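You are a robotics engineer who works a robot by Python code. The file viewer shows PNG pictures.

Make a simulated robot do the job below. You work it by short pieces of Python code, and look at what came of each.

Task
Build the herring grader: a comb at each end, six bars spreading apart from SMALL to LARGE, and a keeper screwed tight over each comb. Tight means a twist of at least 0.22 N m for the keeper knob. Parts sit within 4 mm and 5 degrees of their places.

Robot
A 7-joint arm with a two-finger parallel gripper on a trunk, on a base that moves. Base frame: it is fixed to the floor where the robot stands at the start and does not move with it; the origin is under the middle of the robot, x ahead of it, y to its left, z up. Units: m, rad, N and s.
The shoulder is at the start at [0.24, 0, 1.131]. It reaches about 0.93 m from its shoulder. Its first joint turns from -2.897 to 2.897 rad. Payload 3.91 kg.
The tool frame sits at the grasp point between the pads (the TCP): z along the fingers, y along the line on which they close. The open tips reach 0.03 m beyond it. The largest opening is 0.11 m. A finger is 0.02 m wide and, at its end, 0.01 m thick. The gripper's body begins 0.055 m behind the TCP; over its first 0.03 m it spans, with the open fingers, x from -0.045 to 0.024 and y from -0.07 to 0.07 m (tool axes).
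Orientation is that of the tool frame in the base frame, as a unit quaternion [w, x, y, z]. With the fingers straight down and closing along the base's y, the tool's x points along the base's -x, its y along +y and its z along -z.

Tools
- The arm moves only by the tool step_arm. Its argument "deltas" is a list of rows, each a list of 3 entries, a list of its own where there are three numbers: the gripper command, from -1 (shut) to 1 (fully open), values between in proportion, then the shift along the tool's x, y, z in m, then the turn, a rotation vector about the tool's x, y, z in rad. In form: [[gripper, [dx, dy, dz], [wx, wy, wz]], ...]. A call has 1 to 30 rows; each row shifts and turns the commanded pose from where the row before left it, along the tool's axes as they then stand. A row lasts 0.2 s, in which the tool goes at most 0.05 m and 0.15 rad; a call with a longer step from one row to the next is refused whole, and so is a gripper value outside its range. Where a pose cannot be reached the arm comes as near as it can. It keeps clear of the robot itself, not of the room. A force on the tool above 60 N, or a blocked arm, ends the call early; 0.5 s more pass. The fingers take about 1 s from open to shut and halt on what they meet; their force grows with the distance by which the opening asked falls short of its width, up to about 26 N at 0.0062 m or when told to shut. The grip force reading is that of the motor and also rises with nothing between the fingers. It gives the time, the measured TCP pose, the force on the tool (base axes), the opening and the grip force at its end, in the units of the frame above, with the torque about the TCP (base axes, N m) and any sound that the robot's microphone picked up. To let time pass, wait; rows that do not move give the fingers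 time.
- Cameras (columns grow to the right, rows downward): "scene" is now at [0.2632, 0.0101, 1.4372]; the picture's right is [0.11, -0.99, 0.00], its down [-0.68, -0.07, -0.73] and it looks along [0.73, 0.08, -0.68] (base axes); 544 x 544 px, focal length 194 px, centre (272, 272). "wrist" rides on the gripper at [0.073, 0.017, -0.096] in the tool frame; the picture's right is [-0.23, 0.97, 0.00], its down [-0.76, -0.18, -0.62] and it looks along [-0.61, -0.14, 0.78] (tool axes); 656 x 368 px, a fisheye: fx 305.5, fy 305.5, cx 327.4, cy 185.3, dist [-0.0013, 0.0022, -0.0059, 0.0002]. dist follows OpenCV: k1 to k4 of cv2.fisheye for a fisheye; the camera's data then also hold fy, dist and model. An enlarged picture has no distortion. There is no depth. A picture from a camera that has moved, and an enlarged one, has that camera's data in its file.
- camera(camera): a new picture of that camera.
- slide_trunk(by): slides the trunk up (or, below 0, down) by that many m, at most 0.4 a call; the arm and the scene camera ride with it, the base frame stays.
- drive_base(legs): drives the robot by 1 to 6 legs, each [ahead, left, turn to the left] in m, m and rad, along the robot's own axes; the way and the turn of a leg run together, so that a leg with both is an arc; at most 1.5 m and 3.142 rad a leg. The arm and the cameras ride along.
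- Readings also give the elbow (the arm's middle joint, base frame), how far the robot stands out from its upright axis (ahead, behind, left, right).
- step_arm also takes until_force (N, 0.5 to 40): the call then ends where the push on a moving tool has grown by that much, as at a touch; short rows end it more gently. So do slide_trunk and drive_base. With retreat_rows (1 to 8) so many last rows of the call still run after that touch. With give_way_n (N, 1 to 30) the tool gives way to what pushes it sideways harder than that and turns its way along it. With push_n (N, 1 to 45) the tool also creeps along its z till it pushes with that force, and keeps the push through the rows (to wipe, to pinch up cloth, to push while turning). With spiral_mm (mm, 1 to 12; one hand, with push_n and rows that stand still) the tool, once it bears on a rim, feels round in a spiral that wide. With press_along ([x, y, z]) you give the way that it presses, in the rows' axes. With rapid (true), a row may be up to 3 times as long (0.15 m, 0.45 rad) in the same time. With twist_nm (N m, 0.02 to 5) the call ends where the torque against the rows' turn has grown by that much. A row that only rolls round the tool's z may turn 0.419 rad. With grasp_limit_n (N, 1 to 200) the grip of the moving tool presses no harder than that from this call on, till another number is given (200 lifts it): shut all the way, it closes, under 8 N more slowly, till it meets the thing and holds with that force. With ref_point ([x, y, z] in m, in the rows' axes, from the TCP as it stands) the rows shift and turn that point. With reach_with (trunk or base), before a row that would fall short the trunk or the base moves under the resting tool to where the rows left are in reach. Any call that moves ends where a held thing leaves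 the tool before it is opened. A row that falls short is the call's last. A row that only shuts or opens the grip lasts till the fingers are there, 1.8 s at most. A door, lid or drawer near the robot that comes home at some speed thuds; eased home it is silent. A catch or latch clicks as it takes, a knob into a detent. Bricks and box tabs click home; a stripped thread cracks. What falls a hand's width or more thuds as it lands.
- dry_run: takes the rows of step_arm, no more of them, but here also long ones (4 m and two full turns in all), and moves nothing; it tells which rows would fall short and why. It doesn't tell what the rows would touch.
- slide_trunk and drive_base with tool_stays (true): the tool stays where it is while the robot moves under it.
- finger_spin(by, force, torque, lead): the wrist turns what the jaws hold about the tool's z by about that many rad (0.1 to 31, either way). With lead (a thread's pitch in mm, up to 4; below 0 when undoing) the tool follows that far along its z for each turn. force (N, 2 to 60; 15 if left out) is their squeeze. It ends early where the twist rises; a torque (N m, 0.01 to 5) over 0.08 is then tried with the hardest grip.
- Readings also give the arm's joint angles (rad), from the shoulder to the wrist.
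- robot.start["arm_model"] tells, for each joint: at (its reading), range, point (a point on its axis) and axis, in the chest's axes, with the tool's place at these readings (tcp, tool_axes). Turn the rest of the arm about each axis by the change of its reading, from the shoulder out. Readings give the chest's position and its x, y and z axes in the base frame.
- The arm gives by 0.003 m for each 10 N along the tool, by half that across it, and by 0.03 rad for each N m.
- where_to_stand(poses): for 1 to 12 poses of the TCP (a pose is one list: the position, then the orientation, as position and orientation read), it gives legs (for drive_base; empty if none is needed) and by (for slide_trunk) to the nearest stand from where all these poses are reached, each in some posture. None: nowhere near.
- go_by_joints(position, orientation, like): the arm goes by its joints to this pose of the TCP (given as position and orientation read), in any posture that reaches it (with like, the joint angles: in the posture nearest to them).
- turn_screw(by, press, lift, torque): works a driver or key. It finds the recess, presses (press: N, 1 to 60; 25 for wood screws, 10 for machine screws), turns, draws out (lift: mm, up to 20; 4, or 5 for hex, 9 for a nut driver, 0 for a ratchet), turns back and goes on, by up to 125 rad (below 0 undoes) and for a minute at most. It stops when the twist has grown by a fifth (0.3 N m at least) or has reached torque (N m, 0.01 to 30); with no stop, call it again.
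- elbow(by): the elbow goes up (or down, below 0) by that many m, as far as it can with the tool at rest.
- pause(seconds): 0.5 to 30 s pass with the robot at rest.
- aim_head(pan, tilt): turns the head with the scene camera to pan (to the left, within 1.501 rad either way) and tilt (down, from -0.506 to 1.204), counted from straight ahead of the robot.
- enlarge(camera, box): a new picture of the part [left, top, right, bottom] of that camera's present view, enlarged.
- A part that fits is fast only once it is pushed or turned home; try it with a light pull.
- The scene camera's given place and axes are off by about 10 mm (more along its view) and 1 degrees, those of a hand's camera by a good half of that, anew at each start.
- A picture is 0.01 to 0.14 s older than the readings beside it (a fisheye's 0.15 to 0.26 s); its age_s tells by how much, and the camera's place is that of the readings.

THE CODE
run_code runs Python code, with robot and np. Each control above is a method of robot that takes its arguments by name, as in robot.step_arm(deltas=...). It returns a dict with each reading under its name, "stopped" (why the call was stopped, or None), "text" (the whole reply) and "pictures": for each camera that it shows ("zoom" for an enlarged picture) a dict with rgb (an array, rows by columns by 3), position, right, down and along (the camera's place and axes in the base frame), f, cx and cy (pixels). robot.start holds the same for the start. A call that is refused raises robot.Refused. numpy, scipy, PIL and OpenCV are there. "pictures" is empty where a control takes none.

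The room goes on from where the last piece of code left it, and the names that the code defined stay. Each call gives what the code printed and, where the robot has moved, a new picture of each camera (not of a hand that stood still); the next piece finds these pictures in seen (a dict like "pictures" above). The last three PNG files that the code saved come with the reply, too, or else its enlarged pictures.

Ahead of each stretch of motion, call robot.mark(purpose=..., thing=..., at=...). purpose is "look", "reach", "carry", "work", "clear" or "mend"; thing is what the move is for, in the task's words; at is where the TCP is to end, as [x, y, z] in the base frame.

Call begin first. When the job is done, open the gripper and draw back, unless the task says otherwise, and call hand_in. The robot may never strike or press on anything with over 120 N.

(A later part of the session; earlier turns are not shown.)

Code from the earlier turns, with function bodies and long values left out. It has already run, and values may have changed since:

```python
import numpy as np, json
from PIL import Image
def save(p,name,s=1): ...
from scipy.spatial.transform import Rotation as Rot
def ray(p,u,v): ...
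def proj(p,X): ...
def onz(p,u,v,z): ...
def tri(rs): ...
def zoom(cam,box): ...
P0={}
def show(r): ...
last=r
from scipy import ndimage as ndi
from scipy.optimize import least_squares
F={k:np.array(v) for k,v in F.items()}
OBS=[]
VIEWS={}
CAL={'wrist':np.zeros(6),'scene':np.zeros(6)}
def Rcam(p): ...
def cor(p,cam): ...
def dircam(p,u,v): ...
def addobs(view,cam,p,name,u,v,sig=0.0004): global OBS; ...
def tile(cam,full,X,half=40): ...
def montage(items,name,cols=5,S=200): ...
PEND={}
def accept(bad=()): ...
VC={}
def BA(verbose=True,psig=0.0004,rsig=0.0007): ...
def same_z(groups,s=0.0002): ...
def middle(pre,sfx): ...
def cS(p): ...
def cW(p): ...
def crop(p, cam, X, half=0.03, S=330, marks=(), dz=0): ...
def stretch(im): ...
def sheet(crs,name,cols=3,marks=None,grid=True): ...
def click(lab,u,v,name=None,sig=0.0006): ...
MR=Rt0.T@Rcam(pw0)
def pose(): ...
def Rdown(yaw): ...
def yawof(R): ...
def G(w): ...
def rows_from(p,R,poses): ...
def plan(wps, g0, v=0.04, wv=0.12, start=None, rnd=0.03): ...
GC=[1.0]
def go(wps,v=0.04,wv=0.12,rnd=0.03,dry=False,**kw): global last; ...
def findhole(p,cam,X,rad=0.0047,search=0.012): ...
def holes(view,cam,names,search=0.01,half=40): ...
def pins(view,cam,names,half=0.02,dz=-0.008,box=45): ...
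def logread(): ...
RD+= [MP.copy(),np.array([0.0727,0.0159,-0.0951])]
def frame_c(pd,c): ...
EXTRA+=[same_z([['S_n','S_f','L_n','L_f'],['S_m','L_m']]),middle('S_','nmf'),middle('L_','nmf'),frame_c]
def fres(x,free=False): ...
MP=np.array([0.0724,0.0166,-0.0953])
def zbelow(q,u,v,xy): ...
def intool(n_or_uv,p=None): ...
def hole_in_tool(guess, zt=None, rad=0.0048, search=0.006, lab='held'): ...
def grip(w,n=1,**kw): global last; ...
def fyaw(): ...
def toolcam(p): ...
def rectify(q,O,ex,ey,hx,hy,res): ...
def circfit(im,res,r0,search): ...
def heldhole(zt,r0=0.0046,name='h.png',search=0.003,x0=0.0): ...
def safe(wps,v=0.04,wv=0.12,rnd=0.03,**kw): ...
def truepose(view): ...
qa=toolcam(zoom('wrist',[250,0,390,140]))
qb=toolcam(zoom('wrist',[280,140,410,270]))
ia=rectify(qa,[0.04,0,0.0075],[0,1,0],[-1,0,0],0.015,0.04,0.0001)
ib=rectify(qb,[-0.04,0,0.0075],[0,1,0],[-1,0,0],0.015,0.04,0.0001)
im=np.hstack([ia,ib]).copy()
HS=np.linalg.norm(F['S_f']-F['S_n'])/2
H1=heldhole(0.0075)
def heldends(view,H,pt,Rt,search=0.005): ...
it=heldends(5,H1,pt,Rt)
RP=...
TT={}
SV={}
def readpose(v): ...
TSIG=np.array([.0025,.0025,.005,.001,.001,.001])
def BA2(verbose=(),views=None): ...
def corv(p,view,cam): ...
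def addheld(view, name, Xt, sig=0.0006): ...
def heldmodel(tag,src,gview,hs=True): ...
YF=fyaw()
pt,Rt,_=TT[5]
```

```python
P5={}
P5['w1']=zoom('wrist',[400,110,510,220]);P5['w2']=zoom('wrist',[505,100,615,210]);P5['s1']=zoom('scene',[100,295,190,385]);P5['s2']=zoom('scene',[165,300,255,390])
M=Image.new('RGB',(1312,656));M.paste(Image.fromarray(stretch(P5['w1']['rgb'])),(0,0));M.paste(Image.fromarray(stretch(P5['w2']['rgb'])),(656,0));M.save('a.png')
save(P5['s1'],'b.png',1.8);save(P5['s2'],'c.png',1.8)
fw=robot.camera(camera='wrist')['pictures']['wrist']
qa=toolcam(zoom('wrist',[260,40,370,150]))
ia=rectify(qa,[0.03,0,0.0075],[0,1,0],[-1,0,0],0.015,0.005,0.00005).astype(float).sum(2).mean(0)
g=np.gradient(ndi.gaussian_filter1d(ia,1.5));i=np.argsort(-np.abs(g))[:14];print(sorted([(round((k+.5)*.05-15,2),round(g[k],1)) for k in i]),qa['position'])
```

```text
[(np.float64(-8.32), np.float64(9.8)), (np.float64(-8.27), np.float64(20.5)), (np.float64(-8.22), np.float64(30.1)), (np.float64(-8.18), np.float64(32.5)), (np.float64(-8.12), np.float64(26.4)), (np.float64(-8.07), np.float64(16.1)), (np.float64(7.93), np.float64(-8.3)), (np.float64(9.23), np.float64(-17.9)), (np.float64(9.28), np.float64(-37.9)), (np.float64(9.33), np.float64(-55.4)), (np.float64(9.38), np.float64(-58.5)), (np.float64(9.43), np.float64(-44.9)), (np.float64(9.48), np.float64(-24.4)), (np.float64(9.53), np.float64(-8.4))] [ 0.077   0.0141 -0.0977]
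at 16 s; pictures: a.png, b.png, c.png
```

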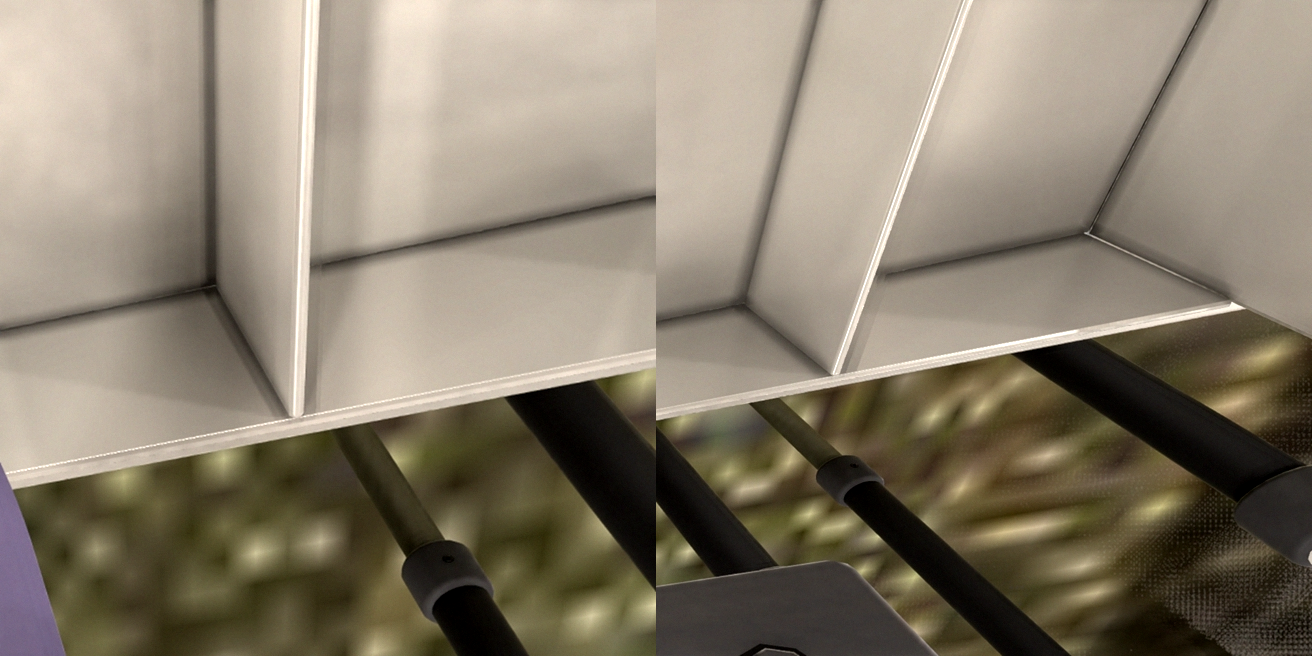

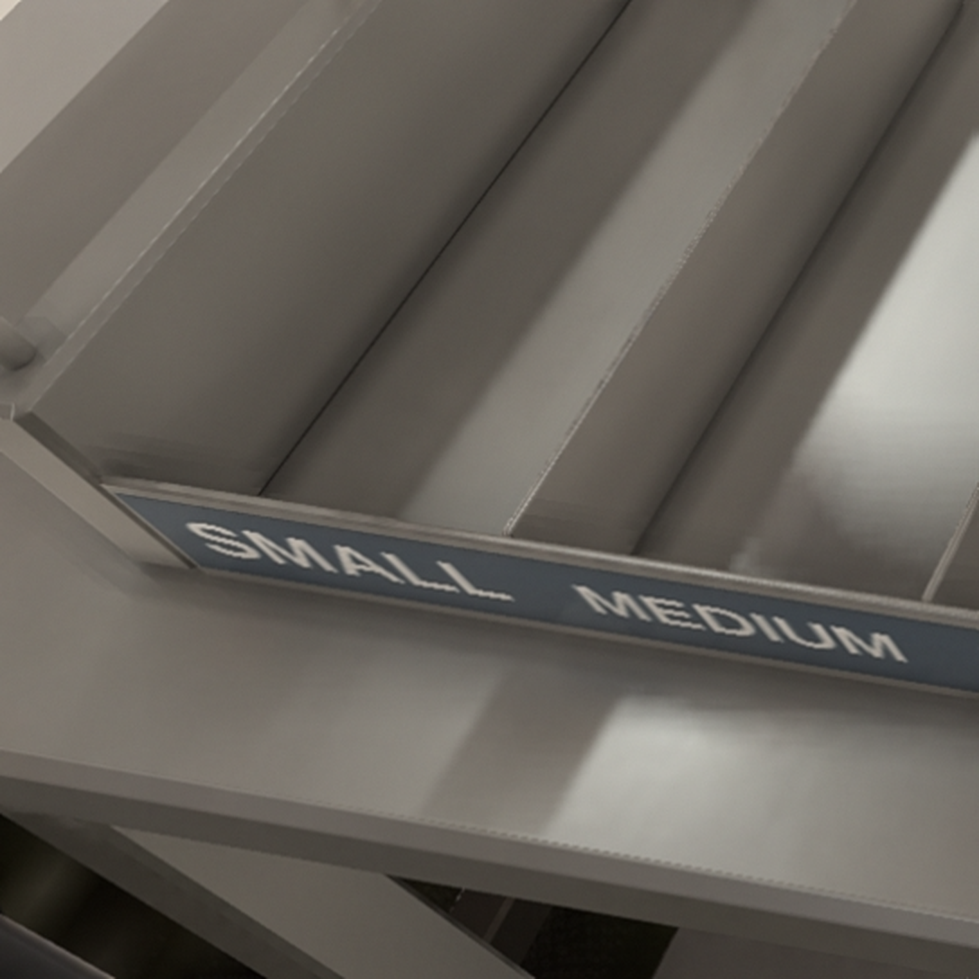

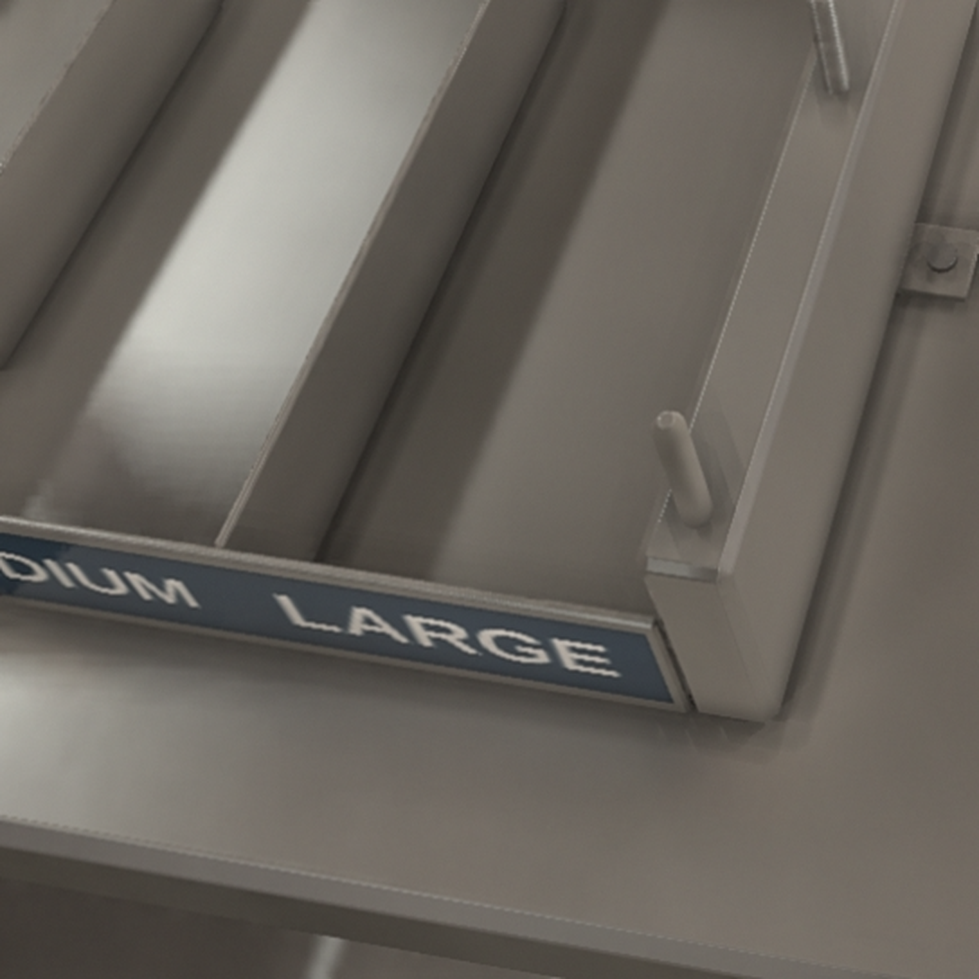

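```python
addobs(5,'wrist',P5['w1'],'d1',298,415,0.001);addobs(5,'wrist',P5['w2'],'d2',182,374,0.001)
addobs(5,'scene',P5['s1'],'d1',508/1.8,533/1.8,0.0008);addobs(5,'scene',P5['s2'],'d2',222/1.8,544/1.8,0.0008)
addobs(0,'scene',P0['S_small'],'d1',565/1.8,789/1.8,0.0008);addobs(0,'scene',P0['S_large'],'d2',109/1.8,769/1.8,0.0008)
F['d1']=onz(cS(P5['s1']),508/1.8,533/1.8,0.895);F['d2']=onz(cS(P5['s2']),222/1.8,544/1.8,0.895)
EXTRA.append(lambda pd,c:[(pd['Tc1m'][2]-(MP+MR@c[3:])[2]-0.1044)/0.0004] if 'Tc1m' in pd else [])
TSIG=np.array([.003,.003,.006,.0015,.0015,.0012])
BA2(['S_','L_','T','c1_m','d']);YF=fyaw()
pt,Rt,_=TT[5];print(pt,pose()[0],np.degrees(Rot.from_matrix(Rt@Rdown(YF+np.pi).T).as_rotvec()),np.degrees(YF))
for n in['S_n','S_m','S_f']: print(n,Rt.T@(F[n]-pt))
```

```text
cal [ 0.0002 -0.0098  0.0101 -0.0034 -0.0018 -0.0046] [-0.0054 -0.0036  0.009  -0.0051  0.0013 -0.0109] cam in tool [ 0.0774  0.0142 -0.0977]
rms mm 0.14 worst [(0, 's', 'd1', 0.51), (5, 's', 'S_n', 0.39), (5, 's', 'Tc1b', 0.37), (0, 's', 'L_f', 0.35)]
L_f [1.0003 0.2664 0.9851] [0.9 0.8 1.2]
L_m [0.8723 0.2725 0.9912] [0.8 0.7 1.2]
L_n [0.7444 0.2787 0.9851] [0.8 0.7 1.2]
S_f [1.0187 0.6468 0.9852] [1.1 1.1 1.2]
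S_m [0.8907 0.653  0.9912] [1.  1.  1.2]
S_n [0.7627 0.6591 0.9852] [1.1 1.  1.2]
Tc1a [-0.1263  0.      0.0062] [0.7 0.3 1.1]
Tc1b [ 0.1297 -0.0001  0.0062] [0.7 0.3 1.1]
Tc1m [ 0.0017 -0.      0.0062] [0.6 0.2 1. ]
c1_m [0.8614 0.1516 0.878 ] [0.9 0.7 1.2]
d1 [0.7455 0.5287 0.9031] [1.  0.9 1.3]
d2 [0.7397 0.4094 0.9033] [0.9 0.9 1.3]
view 0 rot deg [-0.02 -0.12  0.14] mm [1.1 0.3 0.1]
view 1 rot deg [0.06 0.02 0.2 ] mm [-4.4 -1.8 -0.2]
view 2 rot deg [-0.18 -0.08  0.27] mm [ 0.1 -0.2  0.5]
view 3 rot deg [ 0. -0.  0.] mm [1.8 0.4 0.8]
view 4 rot deg [0.01 0.04 0.3 ] mm [ 1.3  0.9 -1.7]
view 5 rot deg [-0.08 -0.1  -0.58] mm [-0.7  0.2  0.3]
[0.8898 0.625  1.0483] [0.891  0.6244 1.0473] [-0.2729  0.5606 -0.3902] -2.764326898371551
S_n [-0.1282 -0.0274  0.0641]
S_m [-0.0001 -0.0283  0.057 ]
S_f [ 0.1281 -0.0292  0.0617]
at 16 s; pictures: none, as the robot has not moved
```

```python
def rel(true_pose,wps,v=0.04,wv=0.12,rnd=0.0,check=True,**kw):
    # waypoints given in the measured world, starting from the pose the cameras found
    global last
    rows=plan(wps,GC[0],v,wv,start=true_pose,rnd=rnd)
    if check:
        t=robot.dry_run(deltas=rows[:30])['text']
        if 'every row is in reach' not in t: print('NOT MOVED',t);return None
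    last=robot.step_arm(deltas=rows,**kw);GC[0]=wps[-1][2];show(last);return last
def newview(v):
    fw=robot.camera(camera='wrist')['pictures']['wrist'];fs=robot.camera(camera='scene')['pictures']['scene']
    VIEWS[(v,'wrist')]=(np.array(fw['position']),Rcam(fw));VIEWS[(v,'scene')]=(np.array(fs['position']),Rcam(fs));RP[v]=np.array(last['position'])
    return fw,fs
def ends(view,tag,pt,Rt,search=0.005):
    fs=robot.camera(camera='scene')['pictures']['scene'];out=[]
    for s in 'ab':
        n='T'+tag+s;X=pt+Rt@F[n];p=tile('scene',fs,X,40);h=findhole(p,'scene',X,0.0046,search)
        lab=f'{view}s {n}';PEND[lab]=(view,'scene',p,n,*h[0]);out.append((lab,p,h))
    return out
H=F['Tc1m'];Rg=Rdown(YF+np.pi);pg=F['S_m']-Rg@(H+[0,0,0.030+0.005])
robot.mark(purpose='carry',thing='narrow comb',at=[float(pg[0]),float(pg[1]),0.975])
rel((pt,Rt),[(pg,Rg,-1)],v=0.015)
fw,fs=newview(6);print(pg,readpose(6),np.degrees(Rot.from_matrix(readpose(6)[1]@Rg.T).as_rotvec()))
it=ends(6,'c1',pg,Rg)+holes(6,'scene',['c2_l','kA_n','kn2']);montage(it,'m.png',5,200)
sheet(pins(6,'scene',['S_n','S_m','L_n','L_f'])+pins(6,'wrist',['d1','d2'],dz=0),'p.png',3)
```

```text
{'stopped': None, 'clock': 17.3, 'position': [0.8896, 0.651, 1.0317], 'orientation': [-0.003, 1.0, -0.019, 0.004], 'ft_force': [0.1, 0.5, -1.5], 'ft_torque': [-0.01, -0.02, 0.03], 'width': 0.0159, 'finger_force': 26.2, 'joint angles': [-1.464, 1.834, 1.688, 1.031, 1.286, 1.599, 0.482], 'elbow': [0.5781, 0.4628, 1.2129], 'robot x, y, heading': [0.2658, 0.1224, 0.001]}
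["joints allow a turn about the tool's z of: [2.443, -3.491]"]
[0.889  0.6531 1.0324] (array([0.8894, 0.6509, 1.0313]), array([[ 0.9993, -0.0374,  0.0064],
       [-0.0374, -0.9993,  0.0058],
       [ 0.0062, -0.006 , -1.    ]])) [ 0.3283 -0.3688  0.6205]
at 17 s; pictures: scene, wrist, m.png, p.png
```

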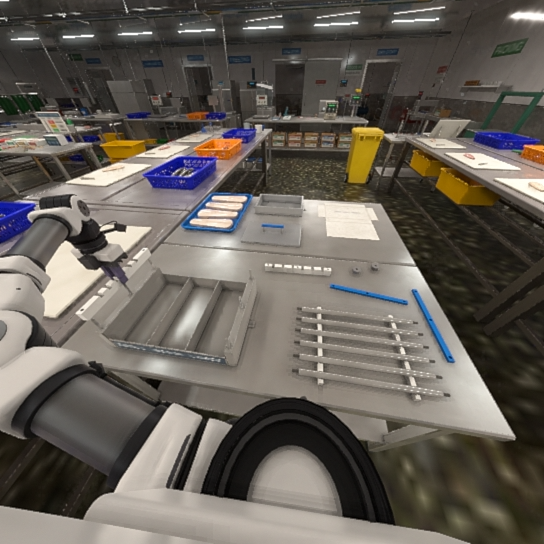

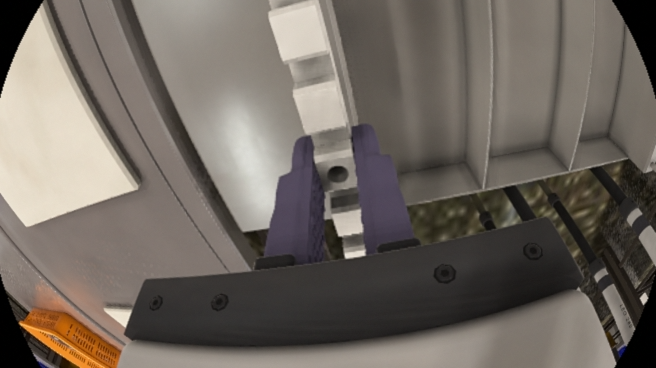

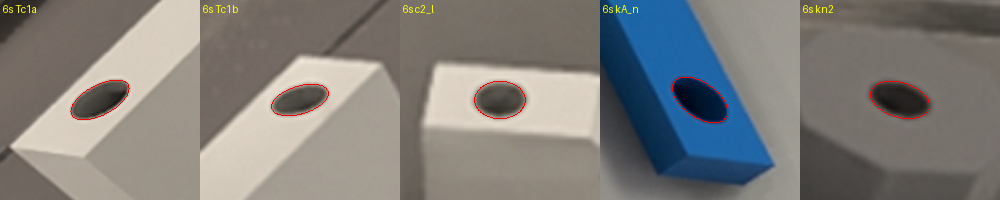

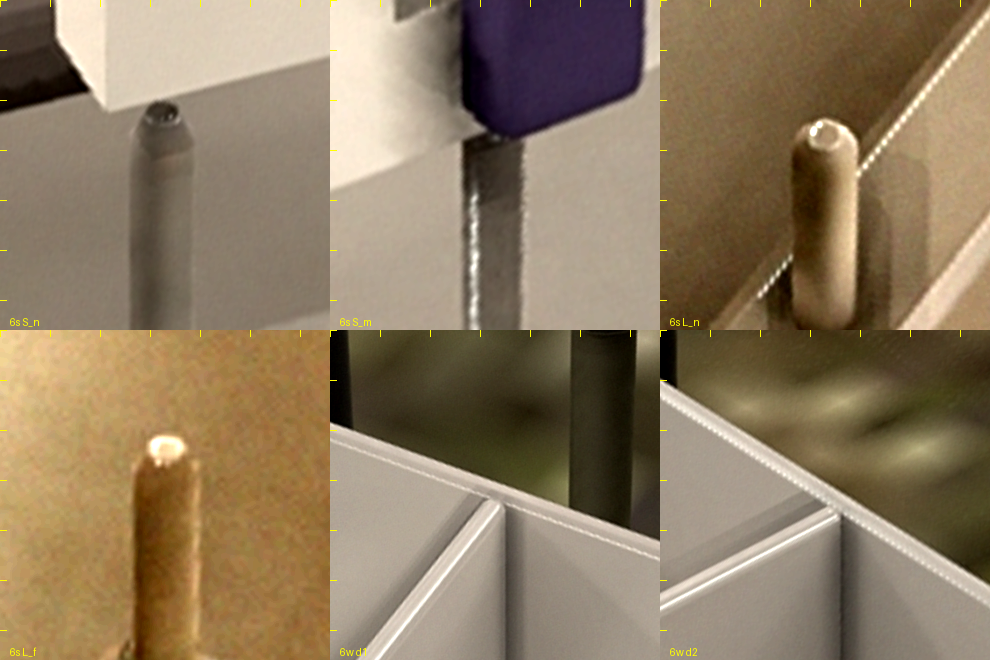

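```python
accept()
for lab,uv in {'6s S_n':(163,112),'6s L_n':(164,135),'6s L_f':(167,118)}.items(): click(lab,*uv)
for lab,uv in {'6w d1':(168,173),'6w d2':(176,181)}.items(): click(lab,*uv,sig=0.001)
BA2(['S_','T']);YF=fyaw()
def report(v,tag,end,yaw,th=0.03):
    pt,Rt,_=TT[v];print('true',pt,'rot err deg',np.degrees(Rot.from_matrix(Rt@Rdown(yaw).T).as_rotvec()))
    for s in 'amb':
        X=pt+Rt@(F['T'+tag+s]+[0,0,th]);n=min('nmf',key=lambda k:np.linalg.norm(F[end+'_'+k]-X));print(s,n,'hole bottom - pin top mm',(X-F[end+'_'+n])*1000)
report(6,'c1','S',YF+np.pi)
```

```text
cal [ 0.0001 -0.0086  0.009  -0.0035 -0.0018 -0.0046] [-0.0053 -0.0036  0.0087 -0.0052  0.0014 -0.0105] cam in tool [ 0.0773  0.0141 -0.0977]
rms mm 0.16 worst [(5, 's', 'Tc1b', 0.59), (0, 's', 'd1', 0.55), (6, 's', 'Tc1a', 0.38), (5, 's', 'Tc1a', 0.38)]
S_f [1.0185 0.6466 0.985 ] [0.9 0.9 1.2]
S_m [0.8906 0.6528 0.991 ] [0.9 0.9 1.2]
S_n [0.7627 0.6589 0.9851] [0.9 0.9 1.2]
Tc1a [-0.1264  0.      0.006 ] [0.6 0.3 1.1]
Tc1b [ 0.1296 -0.      0.0065] [0.7 0.3 1.1]
Tc1m [0.0016 0.     0.0063] [0.6 0.2 1. ]
view 1 rot deg [0.05 0.02 0.13] mm [-4.3 -1.8 -0.4]
view 2 rot deg [-0.2  -0.08  0.19] mm [ 0.1 -0.3  0.3]
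view 3 rot deg [ 0. -0.  0.] mm [1.7 0.4 0.9]
view 4 rot deg [-0.01  0.04  0.21] mm [ 1.2  0.7 -1.9]
view 5 rot deg [-0.06 -0.15 -0.67] mm [-0.8  0.   0.1]
view 6 rot deg [-0.11  0.15  0.17] mm [0.  0.5 0.7]
true [0.8895 0.6513 1.032 ] rot err deg [ 0.2159 -0.2193  0.775 ]
a n hole bottom - pin top mm [ 0.6391 -3.094  10.4621]
m m hole bottom - pin top mm [ 0.5995 -1.4305  4.7324]
b f hole bottom - pin top mm [ 0.6078  0.4371 10.9753]
at 17 s; pictures: none, as the robot has not moved
```

```python
H=F['Tc1m'];Rg=Rdown(YF+np.pi);pg=F['S_m']-Rg@(H+[0,0,0.030+0.003])
pt,Rt,_=TT[6]
ps=[(-1,pg,Rg),(-1,pg-[0,0,.001],Rg)]+[(-1,pg-[0,0,.001+.004*i],Rg) for i in range(1,6)]
last=robot.step_arm(deltas=rows_from(pt,Rt,ps),until_force=6);show(last);print(pg)
```

```text
{'stopped': "stopped in row 5: the force on the tool changed by as much as was asked; the commanded pose now lies on the row's line, as far along as the tool got", 'clock': 18.8, 'position': [0.8892, 0.6542, 1.0277], 'orientation': [0.002, 1.0, -0.022, 0.0], 'ft_force': [-0.3, -0.1, 1.1], 'ft_torque': [-0.02, 0.0, 0.03], 'width': 0.0159, 'finger_force': 26.1, 'joint angles': [-1.456, 1.826, 1.693, 1.011, 1.286, 1.607, 0.503], 'elbow': [0.5837, 0.4656, 1.2094], 'robot x, y, heading': [0.2659, 0.1224, 0.001]}
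["joints allow a turn about the tool's z of: [2.443, -3.491]", "stopped in row 5: the force on the tool changed by as much as was asked; the commanded pose now lies on the row's line, as far along as the tool got"]
[0.889  0.6529 1.0303]
at 19 s; pictures: scene, wrist
```

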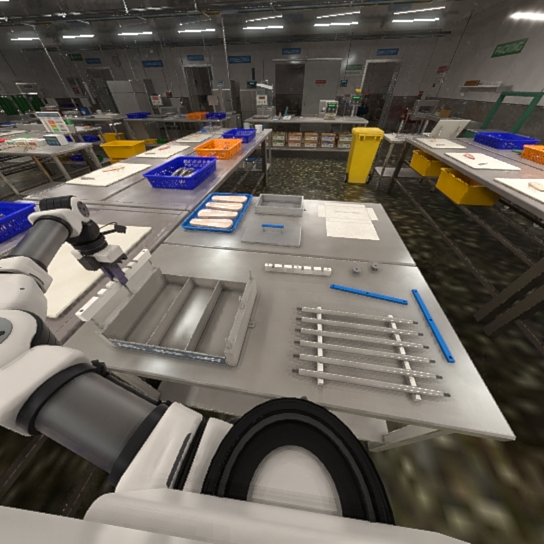

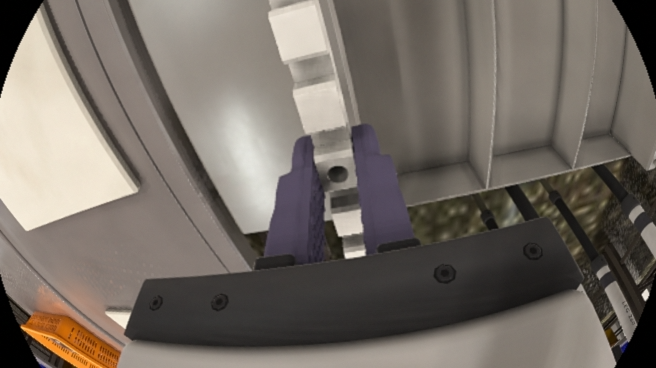

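```python
fw,fs=newview(7);p7,R7=readpose(7);print(p7,np.degrees(Rot.from_matrix(R7@Rg.T).as_rotvec()))
it=ends(7,'c1',p7,R7)+holes(7,'scene',['c2_l','kA_n','kn2']);montage(it,'m.png',5,200)
sheet(pins(7,'scene',['S_n','S_m','L_n','L_f'])+pins(7,'wrist',['d1','d2'],dz=0),'p.png',3)
print(heldhole(0.0063,x0=0.0016))
```

```text
[0.8885 0.653  1.0271] [-0.284   0.1102  0.0849]
hole in tool [0.0015 0.     0.0063] dia 0.009137191831460816
[0.0015 0.     0.0063]
at 19 s; pictures: m.png, p.png, h.png
```

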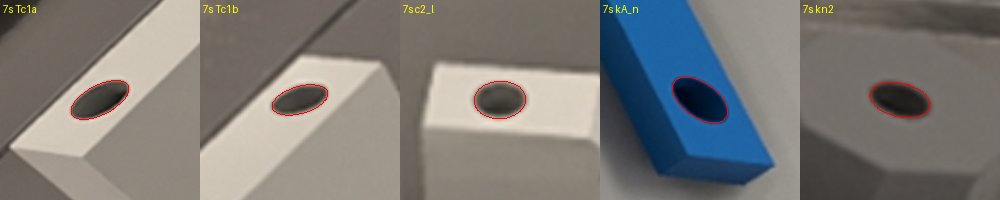

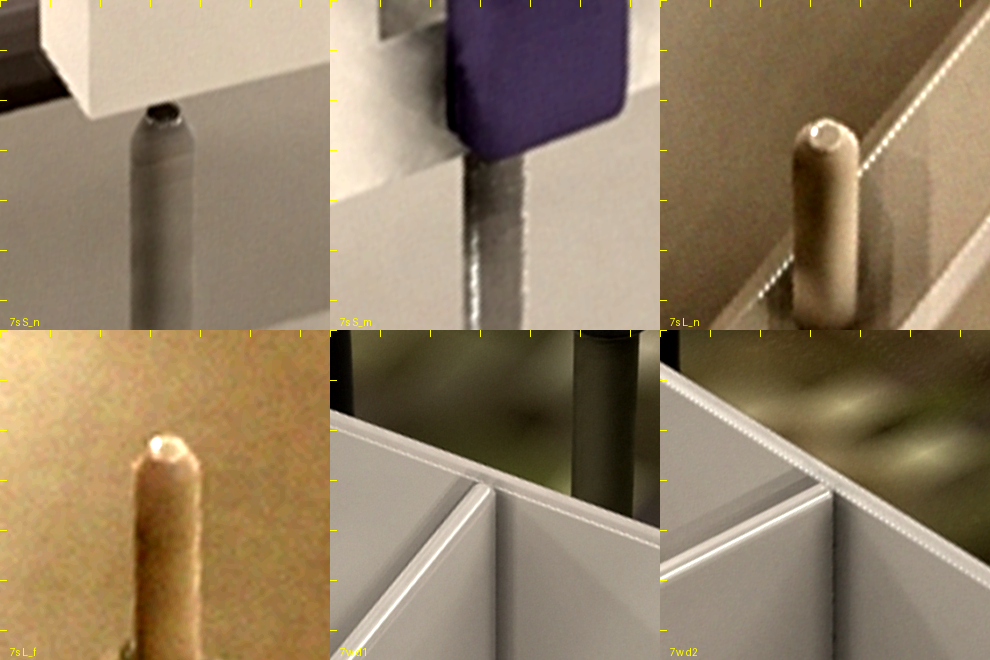

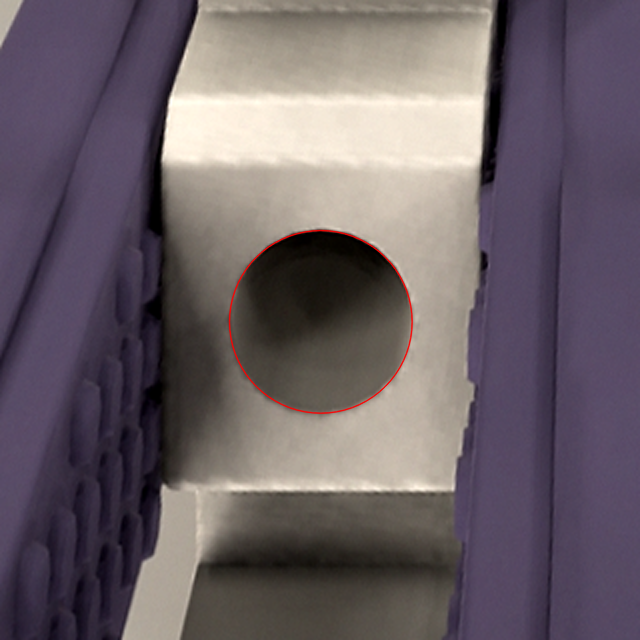

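```python
accept()
for lab,uv in {'7s S_n':(164,113),'7s L_n':(165,135),'7s L_f':(167,118)}.items(): click(lab,*uv)
for lab,uv in {'7w d1':(158,157),'7w d2':(169,162)}.items(): click(lab,*uv,sig=0.001)
EXTRA.append(lambda pd,c:[((pd[7][0]+pd[7][1]@(pd['Tc1m']+[0,0,.03]))[2]-pd['S_m'][2]+0.0002)/0.0003] if 7 in pd and 'Tc1m' in pd else [])
BA2(['S_','T']);YF=fyaw();report(7,'c1','S',YF+np.pi)
```

```text
cal [ 0.0002 -0.008   0.0084 -0.0036 -0.0018 -0.0046] [-0.0054 -0.0035  0.0085 -0.0052  0.0015 -0.0101] cam in tool [ 0.0774  0.0141 -0.0977]
rms mm 0.17 worst [(5, 's', 'Tc1b', 0.69), (0, 's', 'd1', 0.57), (5, 's', 'Tc1a', 0.5), (5, 'w', 'd2', 0.44)]
S_f [1.0182 0.6462 0.9851] [0.8 0.8 1.1]
S_m [0.8904 0.6524 0.9911] [0.8 0.8 1.1]
S_n [0.7626 0.6584 0.9851] [0.8 0.8 1.2]
Tc1a [-0.1263  0.      0.0059] [0.6 0.3 1.1]
Tc1b [ 0.1295 -0.      0.0065] [0.6 0.3 1.1]
Tc1m [0.0016 0.     0.0063] [0.6 0.2 1. ]
view 2 rot deg [-0.21 -0.08  0.15] mm [ 0.  -0.3  0.3]
view 3 rot deg [ 0. -0.  0.] mm [1.6 0.3 1. ]
view 4 rot deg [-0.02  0.03  0.17] mm [ 1.1  0.5 -2. ]
view 5 rot deg [-0.05 -0.17 -0.72] mm [-1.1 -0.3  0.1]
view 6 rot deg [-0.1   0.13  0.13] mm [-0.2  0.1  0.7]
view 7 rot deg [-0.08  0.05  0.13] mm [0.6 1.  0.2]
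true [0.8891 0.654  1.0273] rot err deg [-0.3655  0.1645  0.2031]
a n hole bottom - pin top mm [0.2378 0.9337 6.5897]
m m hole bottom - pin top mm [ 0.1665  1.3042 -0.0823]
b f hole bottom - pin top mm [0.1282 1.8736 5.3486]
at 19 s; pictures: none, as the robot has not moved
```

```python
pt,Rt,_=TT[7];H=F['Tc1m'];Rg=Rdown(YF+np.pi);pg=F['S_m']-Rg@(H+[0,0,0.030]);pg[2]=pt[2]
rv=Rot.from_matrix(Rg@Rt.T).as_rotvec();print(pg-pt)
ps=[(-1,pt+(pg-pt)*t,Rot.from_rotvec(rv*t*0.7).as_matrix()@Rt) for t in(.33,.66,1,1,1,1)]
last=robot.step_arm(deltas=rows_from(pt,Rt,ps),push_n=5);show(last)
```

```text
[-0.0003 -0.0015  0.    ]
{'stopped': None, 'clock': 20.5, 'position': [0.8893, 0.6516, 1.0197], 'orientation': [-0.001, 1.0, -0.027, -0.002], 'ft_force': [0.1, 0.3, -1.5], 'ft_torque': [-0.01, 0.0, 0.0], 'width': 0.0159, 'finger_force': 25.9, 'joint angles': [-1.463, 1.82, 1.698, 1.033, 1.297, 1.592, 0.497], 'elbow': [0.5776, 0.4619, 1.2077], 'robot x, y, heading': [0.2658, 0.1224, 0.001]}
['mean force: [0.62, 0.01, -1.55]', "joints allow a turn about the tool's z of: [2.443, -3.491]"]
at 21 s; pictures: scene, wrist
```

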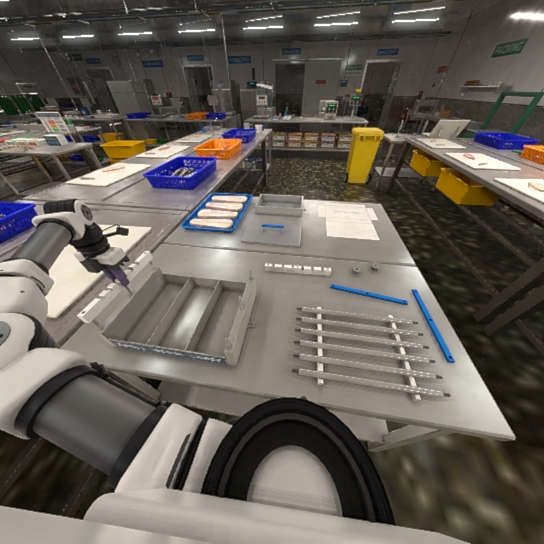

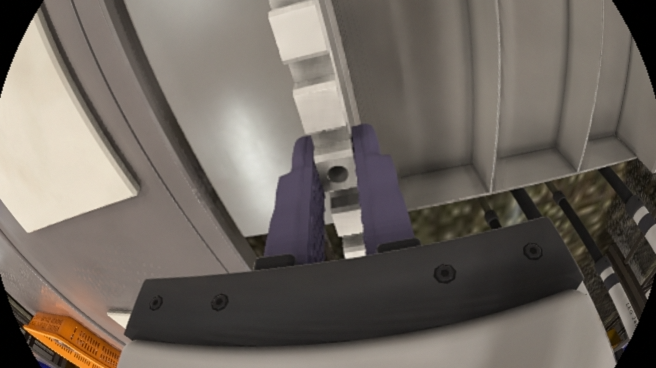

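```python
def down(dist,g=-1,step=0.005,**kw):
    global last
    p,R=pose();n=int(np.ceil(abs(dist)/step))
    last=robot.step_arm(deltas=rows_from(p,R,[(g,p-[0,0,dist*i/n],R) for i in range(1,n+1)]),**kw);GC[0]=g;show(last);return last
down(0.050,until_force=8)
```

```text
{'stopped': "stopped in row 10: the force on the tool changed by as much as was asked; the commanded pose now lies on the row's line, as far along as the tool got", 'clock': 23.4, 'position': [0.8894, 0.6525, 0.9746], 'orientation': [-0.001, 1.0, -0.026, 0.002], 'ft_force': [0.4, -0.5, 0.4], 'ft_torque': [-0.02, -0.02, 0.05], 'width': 0.0159, 'finger_force': 26.2, 'joint angles': [-1.477, 1.763, 1.726, 1.073, 1.328, 1.524, 0.476], 'elbow': [0.5723, 0.4722, 1.1887], 'robot x, y, heading': [0.2658, 0.1224, 0.001]}
["joints allow a turn about the tool's z of: [2.443, -3.491]", "stopped in row 10: the force on the tool changed by as much as was asked; the commanded pose now lies on the row's line, as far along as the tool got"]
at 23 s; pictures: scene, wrist
```

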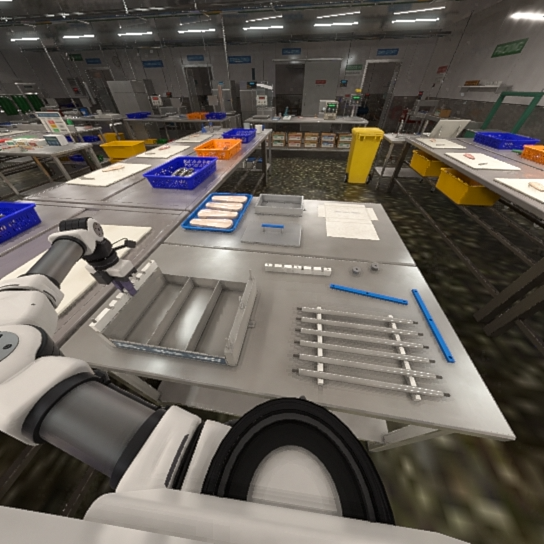

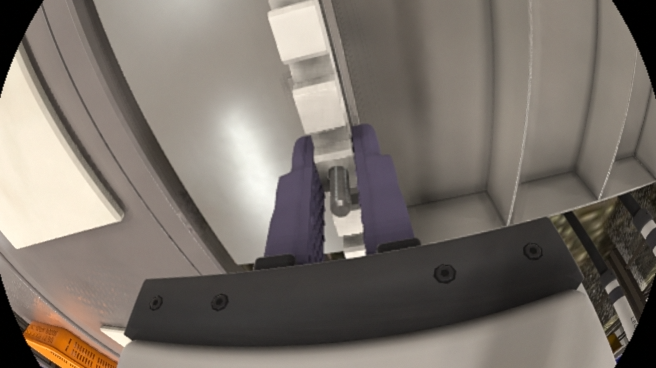

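```python
fw,fs=newview(8);p8,R8=readpose(8);print(p8)
c8=pins(8,'wrist',['S_m'],half=0.02,dz=-0.008)+pins(8,'scene',['S_n','S_f','L_n','L_f'])
it8=ends(8,'c1',p8,R8)
d=F['c2_l']-F['c2_r'];yaw2=np.arctan2(d[1],d[0]);c=F['c2_m'].copy();print(c,np.degrees(yaw2))
robot.mark(purpose='clear',thing='narrow comb',at=[float(p8[0]),float(p8[1]),1.05])
grip(0.036)
robot.mark(purpose='reach',thing='wide comb',at=[float(c[0]),float(c[1]),0.886])
p,R=pose()
wp=[(p+[0,0,0.085],R,G(.036)),([1.10,0.20,1.06],Rdown(yaw2+0.1),G(.042)),([c[0],c[1],0.99],Rdown(yaw2),G(.042)),([c[0],c[1],0.925],Rdown(yaw2),G(.042))]
r=safe(wp)
sheet(c8,'p.png',5)
it=holes(9,'wrist',['c2_m','c2_l'])+holes(9,'scene',['c2_l','c2_r','kA_n','kn2']);montage(it8+it,'m.png',8,160)
fw,fs=newview(9)
sheet(pins(9,'wrist',['L_f','L_m'])+pins(9,'scene',['S_n','S_m','S_f','L_n']),'q.png',3)
```

```text
[0.8895 0.6521 0.9746]
[1.1476 0.0974 0.8781] 89.27469675229322
{'stopped': None, 'clock': 24.1, 'position': [0.8898, 0.651, 0.974], 'orientation': [-0.001, 1.0, -0.026, 0.002], 'ft_force': [-0.4, 0.2, 0.1], 'ft_torque': [-0.01, -0.01, 0.04], 'width': 0.0356, 'finger_force': 0.0, 'joint angles': [-1.477, 1.761, 1.728, 1.073, 1.33, 1.522, 0.475], 'elbow': [0.5723, 0.4722, 1.1887], 'robot x, y, heading': [0.2658, 0.1224, 0.001]}
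['mean force: [0.08, 0.08, 0.51]', "joints allow a turn about the tool's z of: [2.443, -3.491]"]
21 rows
{'stopped': None, 'clock': 28.8, 'position': [1.1441, 0.0987, 0.9285], 'orientation': [-0.002, -0.703, 0.712, -0.001], 'ft_force': [0.1, 0.0, -0.1], 'ft_torque': [0.0, -0.02, 0.01], 'width': 0.0419, 'finger_force': 0.1, 'joint angles': [-0.55, 1.67, 1.71, 1.187, 1.421, 1.478, 0.963], 'elbow': [0.8321, 0.2824, 1.1589], 'robot x, y, heading': [0.2658, 0.1224, 0.001]}
["joints allow a turn about the tool's z of: [1.92, -4.014]"]
err mm [-3.6448  1.6448  1.7759] rot deg [-0.2436  0.0593  0.0072]
at 29 s; pictures: scene, wrist, p.png, m.png, q.png
```

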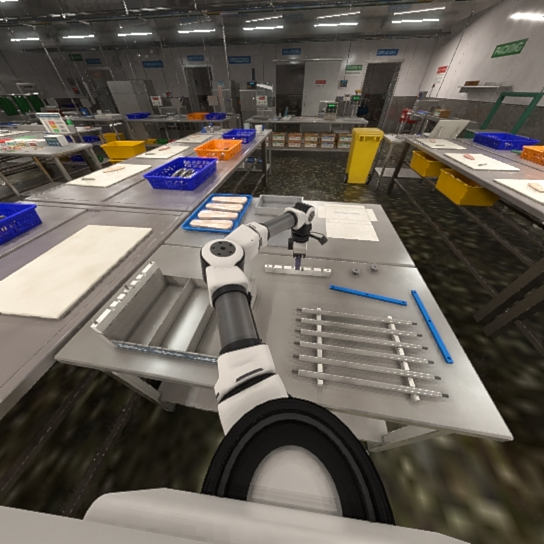

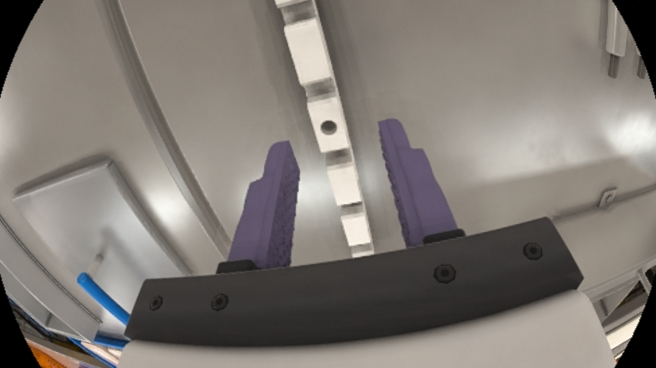

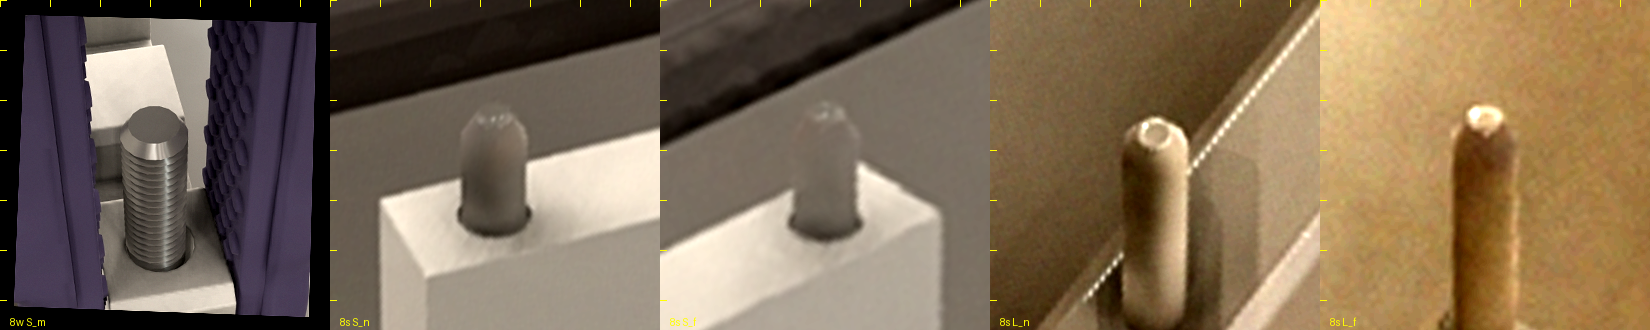

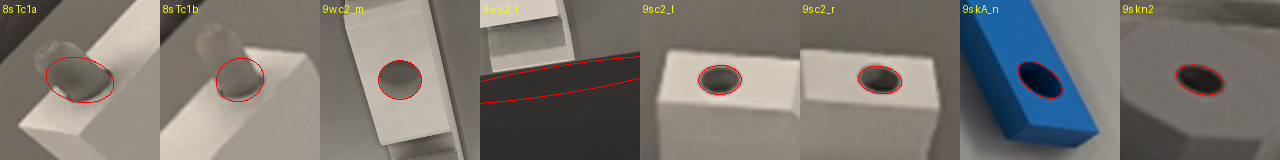

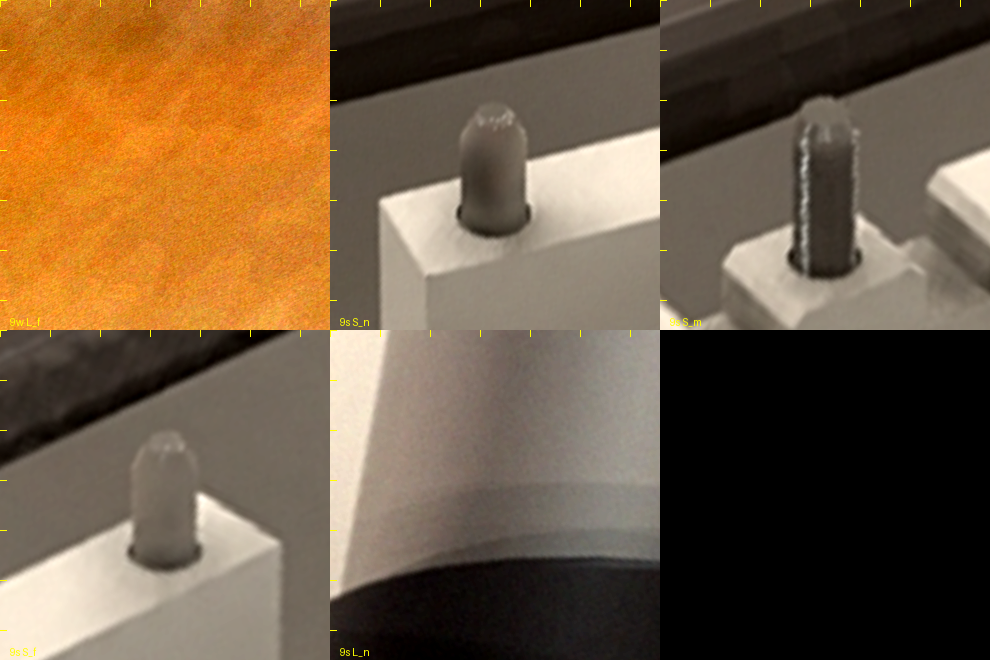

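```python
accept(['8s Tc1a','8s Tc1b','9w c2_l'])
for lab,uv in {'8w S_m':(154.5,125),'8s S_n':(164,113),'8s S_f':(165,110),'8s L_n':(165,133),'8s L_f':(165,118),'9s S_n':(164,113),'9s S_m':(166,112),'9s S_f':(166,110)}.items(): click(lab,*uv,sig=0.001 if lab=='8w S_m' else 0.0006)
BA2(['S_m','c2'])
pt,Rt,_=TT[9];c=F['c2_m'];d=F['c2_l']-F['c2_r'];yaw2=np.arctan2(d[1],d[0])
tgt=np.array([c[0],c[1],c[2]+0.0070])
robot.mark(purpose='reach',thing='wide comb',at=[float(a) for a in tgt])
rel((pt,Rt),[(tgt+[0,0,.025],Rdown(yaw2),G(.042)),(tgt,Rdown(yaw2),G(.042))],v=0.02)
print(pose()[0]-tgt);heldhole(0.007,name='h0.png')
```

```text
cal [ 0.0001 -0.008   0.0084 -0.0036 -0.0018 -0.0045] [-0.0053 -0.0034  0.0085 -0.0052  0.0015 -0.01  ] cam in tool [ 0.0773  0.014  -0.0977]
rms mm 0.16 worst [(5, 's', 'Tc1b', 0.71), (0, 's', 'd1', 0.58), (5, 's', 'Tc1a', 0.49), (5, 'w', 'd2', 0.44)]
S_m [0.8905 0.6522 0.991 ] [0.7 0.7 1.1]
c2_l [1.1492 0.2252 0.878 ] [0.8 0.7 1.2]
c2_m [1.1476 0.0972 0.878 ] [0.8 0.8 1.2]
c2_r [ 1.1459 -0.0308  0.878 ] [1.  0.8 1.2]
view 4 rot deg [-0.02  0.03  0.17] mm [ 1.1  0.3 -2.1]
view 5 rot deg [-0.05 -0.17 -0.72] mm [-0.9 -0.6  0. ]
view 6 rot deg [-0.1   0.13  0.14] mm [-0.1 -0.   0.6]
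view 7 rot deg [-0.08  0.05  0.13] mm [0.7 0.8 0.1]
view 8 rot deg [-0. -0.  0.] mm [-0.2  0.7  0.2]
view 9 rot deg [0.01 0.   0.  ] mm [-0.1  0.5  0.2]
{'stopped': None, 'clock': 30.2, 'position': [1.149, 0.0944, 0.8845], 'orientation': [0.001, -0.703, 0.711, 0.002], 'ft_force': [0.5, -0.6, 1.4], 'ft_torque': [-0.02, 0.03, 0.0], 'width': 0.0419, 'finger_force': 0.0, 'joint angles': [-0.52, 1.611, 1.751, 1.147, 1.461, 1.428, 0.97], 'elbow': [0.8379, 0.272, 1.1376], 'robot x, y, heading': [0.2658, 0.1224, 0.001]}
["joints allow a turn about the tool's z of: [1.92, -4.014]"]
[ 0.0015 -0.0019 -0.003 ]
hole in tool [-0.0026  0.0014  0.007 ] dia 0.009221416078896483
at 30 s; pictures: scene, wrist, h0.png
```

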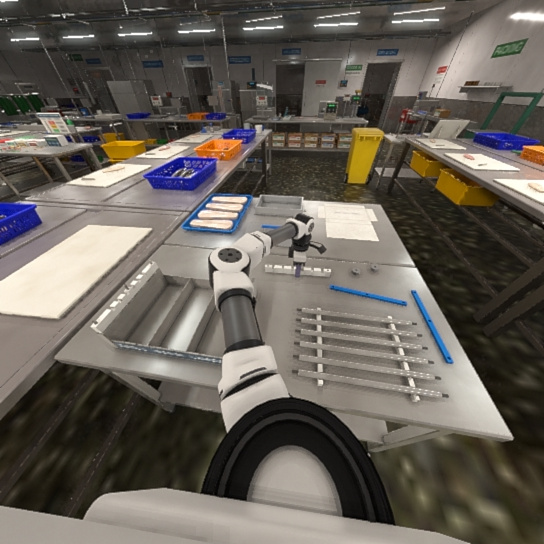

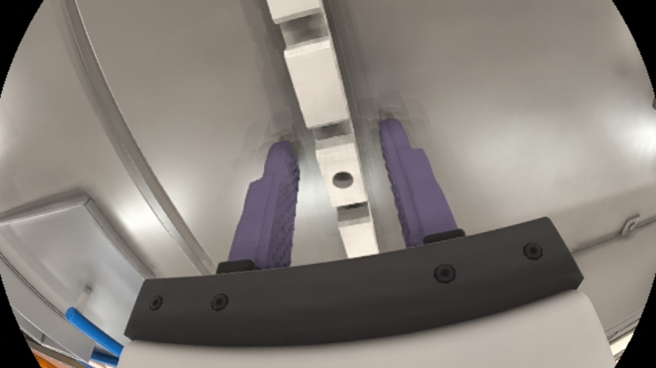

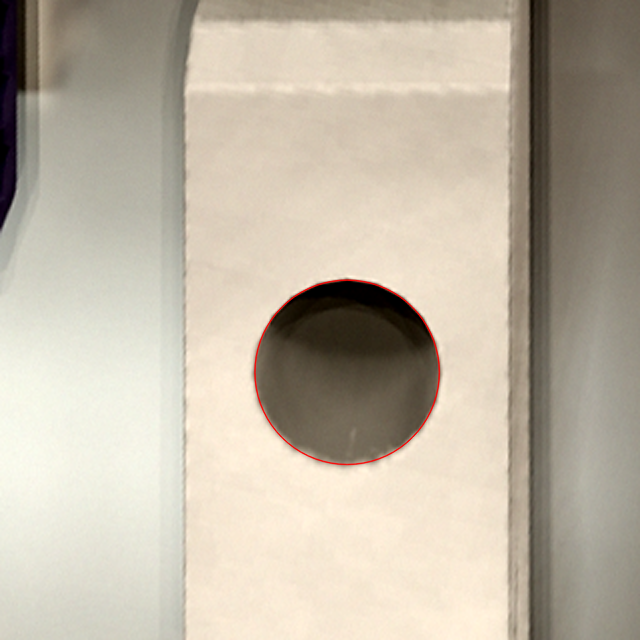

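```python
fw,fs=newview(10);it=holes(10,'wrist',['c2_m'])+holes(10,'scene',['c2_l','c2_r','kA_n','kn2']);montage(it,'m.png',8,160)
grip(None)
assert 0.013<last['width']<0.018
p,R=pose();L=F['L_m']
robot.mark(purpose='carry',thing='wide comb',at=[float(L[0]),float(L[1]),0.975])
wp=[(p+[0,0,0.08],R,-1),([1.06,0.10,1.075],Rdown(yaw2+0.45),-1),([L[0]+0.0026,L[1]-0.045,1.075],Rdown(YF+np.pi),-1),([L[0]+0.0026,L[1]-0.03,1.05],Rdown(YF+np.pi),-1)]
# clearance of the comb's ends over the posts along the path
rows=plan(wp,-1);pp,RR=p,R
for g,a,b in rows:
    pp=pp+RR@a;RR=RR@Rot.from_rotvec(b).as_matrix();e=[pp+RR@[s*.14,0,.037] for s in(-1,1)];print(np.round(e[0],3),np.round(e[1],3))
```

```text
{'stopped': None, 'clock': 30.9, 'position': [1.1491, 0.0946, 0.8843], 'orientation': [0.002, -0.703, 0.711, 0.001], 'ft_force': [0.4, 0.2, 0.2], 'ft_torque': [-0.04, 0.0, 0.01], 'width': 0.0161, 'finger_force': 26.0, 'joint angles': [-0.52, 1.611, 1.751, 1.147, 1.461, 1.426, 0.97], 'elbow': [0.8379, 0.272, 1.1376], 'robot x, y, heading': [0.2658, 0.1224, 0.001]}
['mean force: [0.2, 0.17, 0.01]', "joints allow a turn about the tool's z of: [1.92, -4.014]"]
[1.151 0.236 0.862] [ 1.148 -0.044  0.86 ]
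[1.151 0.236 0.901] [ 1.147 -0.044  0.9  ]
[1.134 0.236 0.937] [ 1.144 -0.044  0.935]
[1.096 0.236 0.966] [ 1.138 -0.041  0.965]
[1.056 0.233 0.996] [ 1.131 -0.037  0.995]
[1.018 0.23  1.024] [ 1.123 -0.03   1.024]
[0.981 0.231 1.038] [ 1.116 -0.015  1.038]
[0.947 0.235 1.038] [1.11  0.008 1.038]
[0.914 0.239 1.038] [1.103 0.032 1.038]
[0.882 0.241 1.038] [1.094 0.058 1.038]
[0.852 0.242 1.038] [1.084 0.085 1.038]
[0.824 0.241 1.038] [1.072 0.112 1.038]
[0.797 0.24  1.038] [1.059 0.141 1.038]
[0.772 0.238 1.038] [1.044 0.171 1.038]
[0.749 0.236 1.038] [1.027 0.2   1.038]
[0.736 0.241 1.025] [1.016 0.228 1.025]
[0.735 0.249 1.013] [1.015 0.236 1.013]
at 31 s; pictures: scene, wrist, m.png
```

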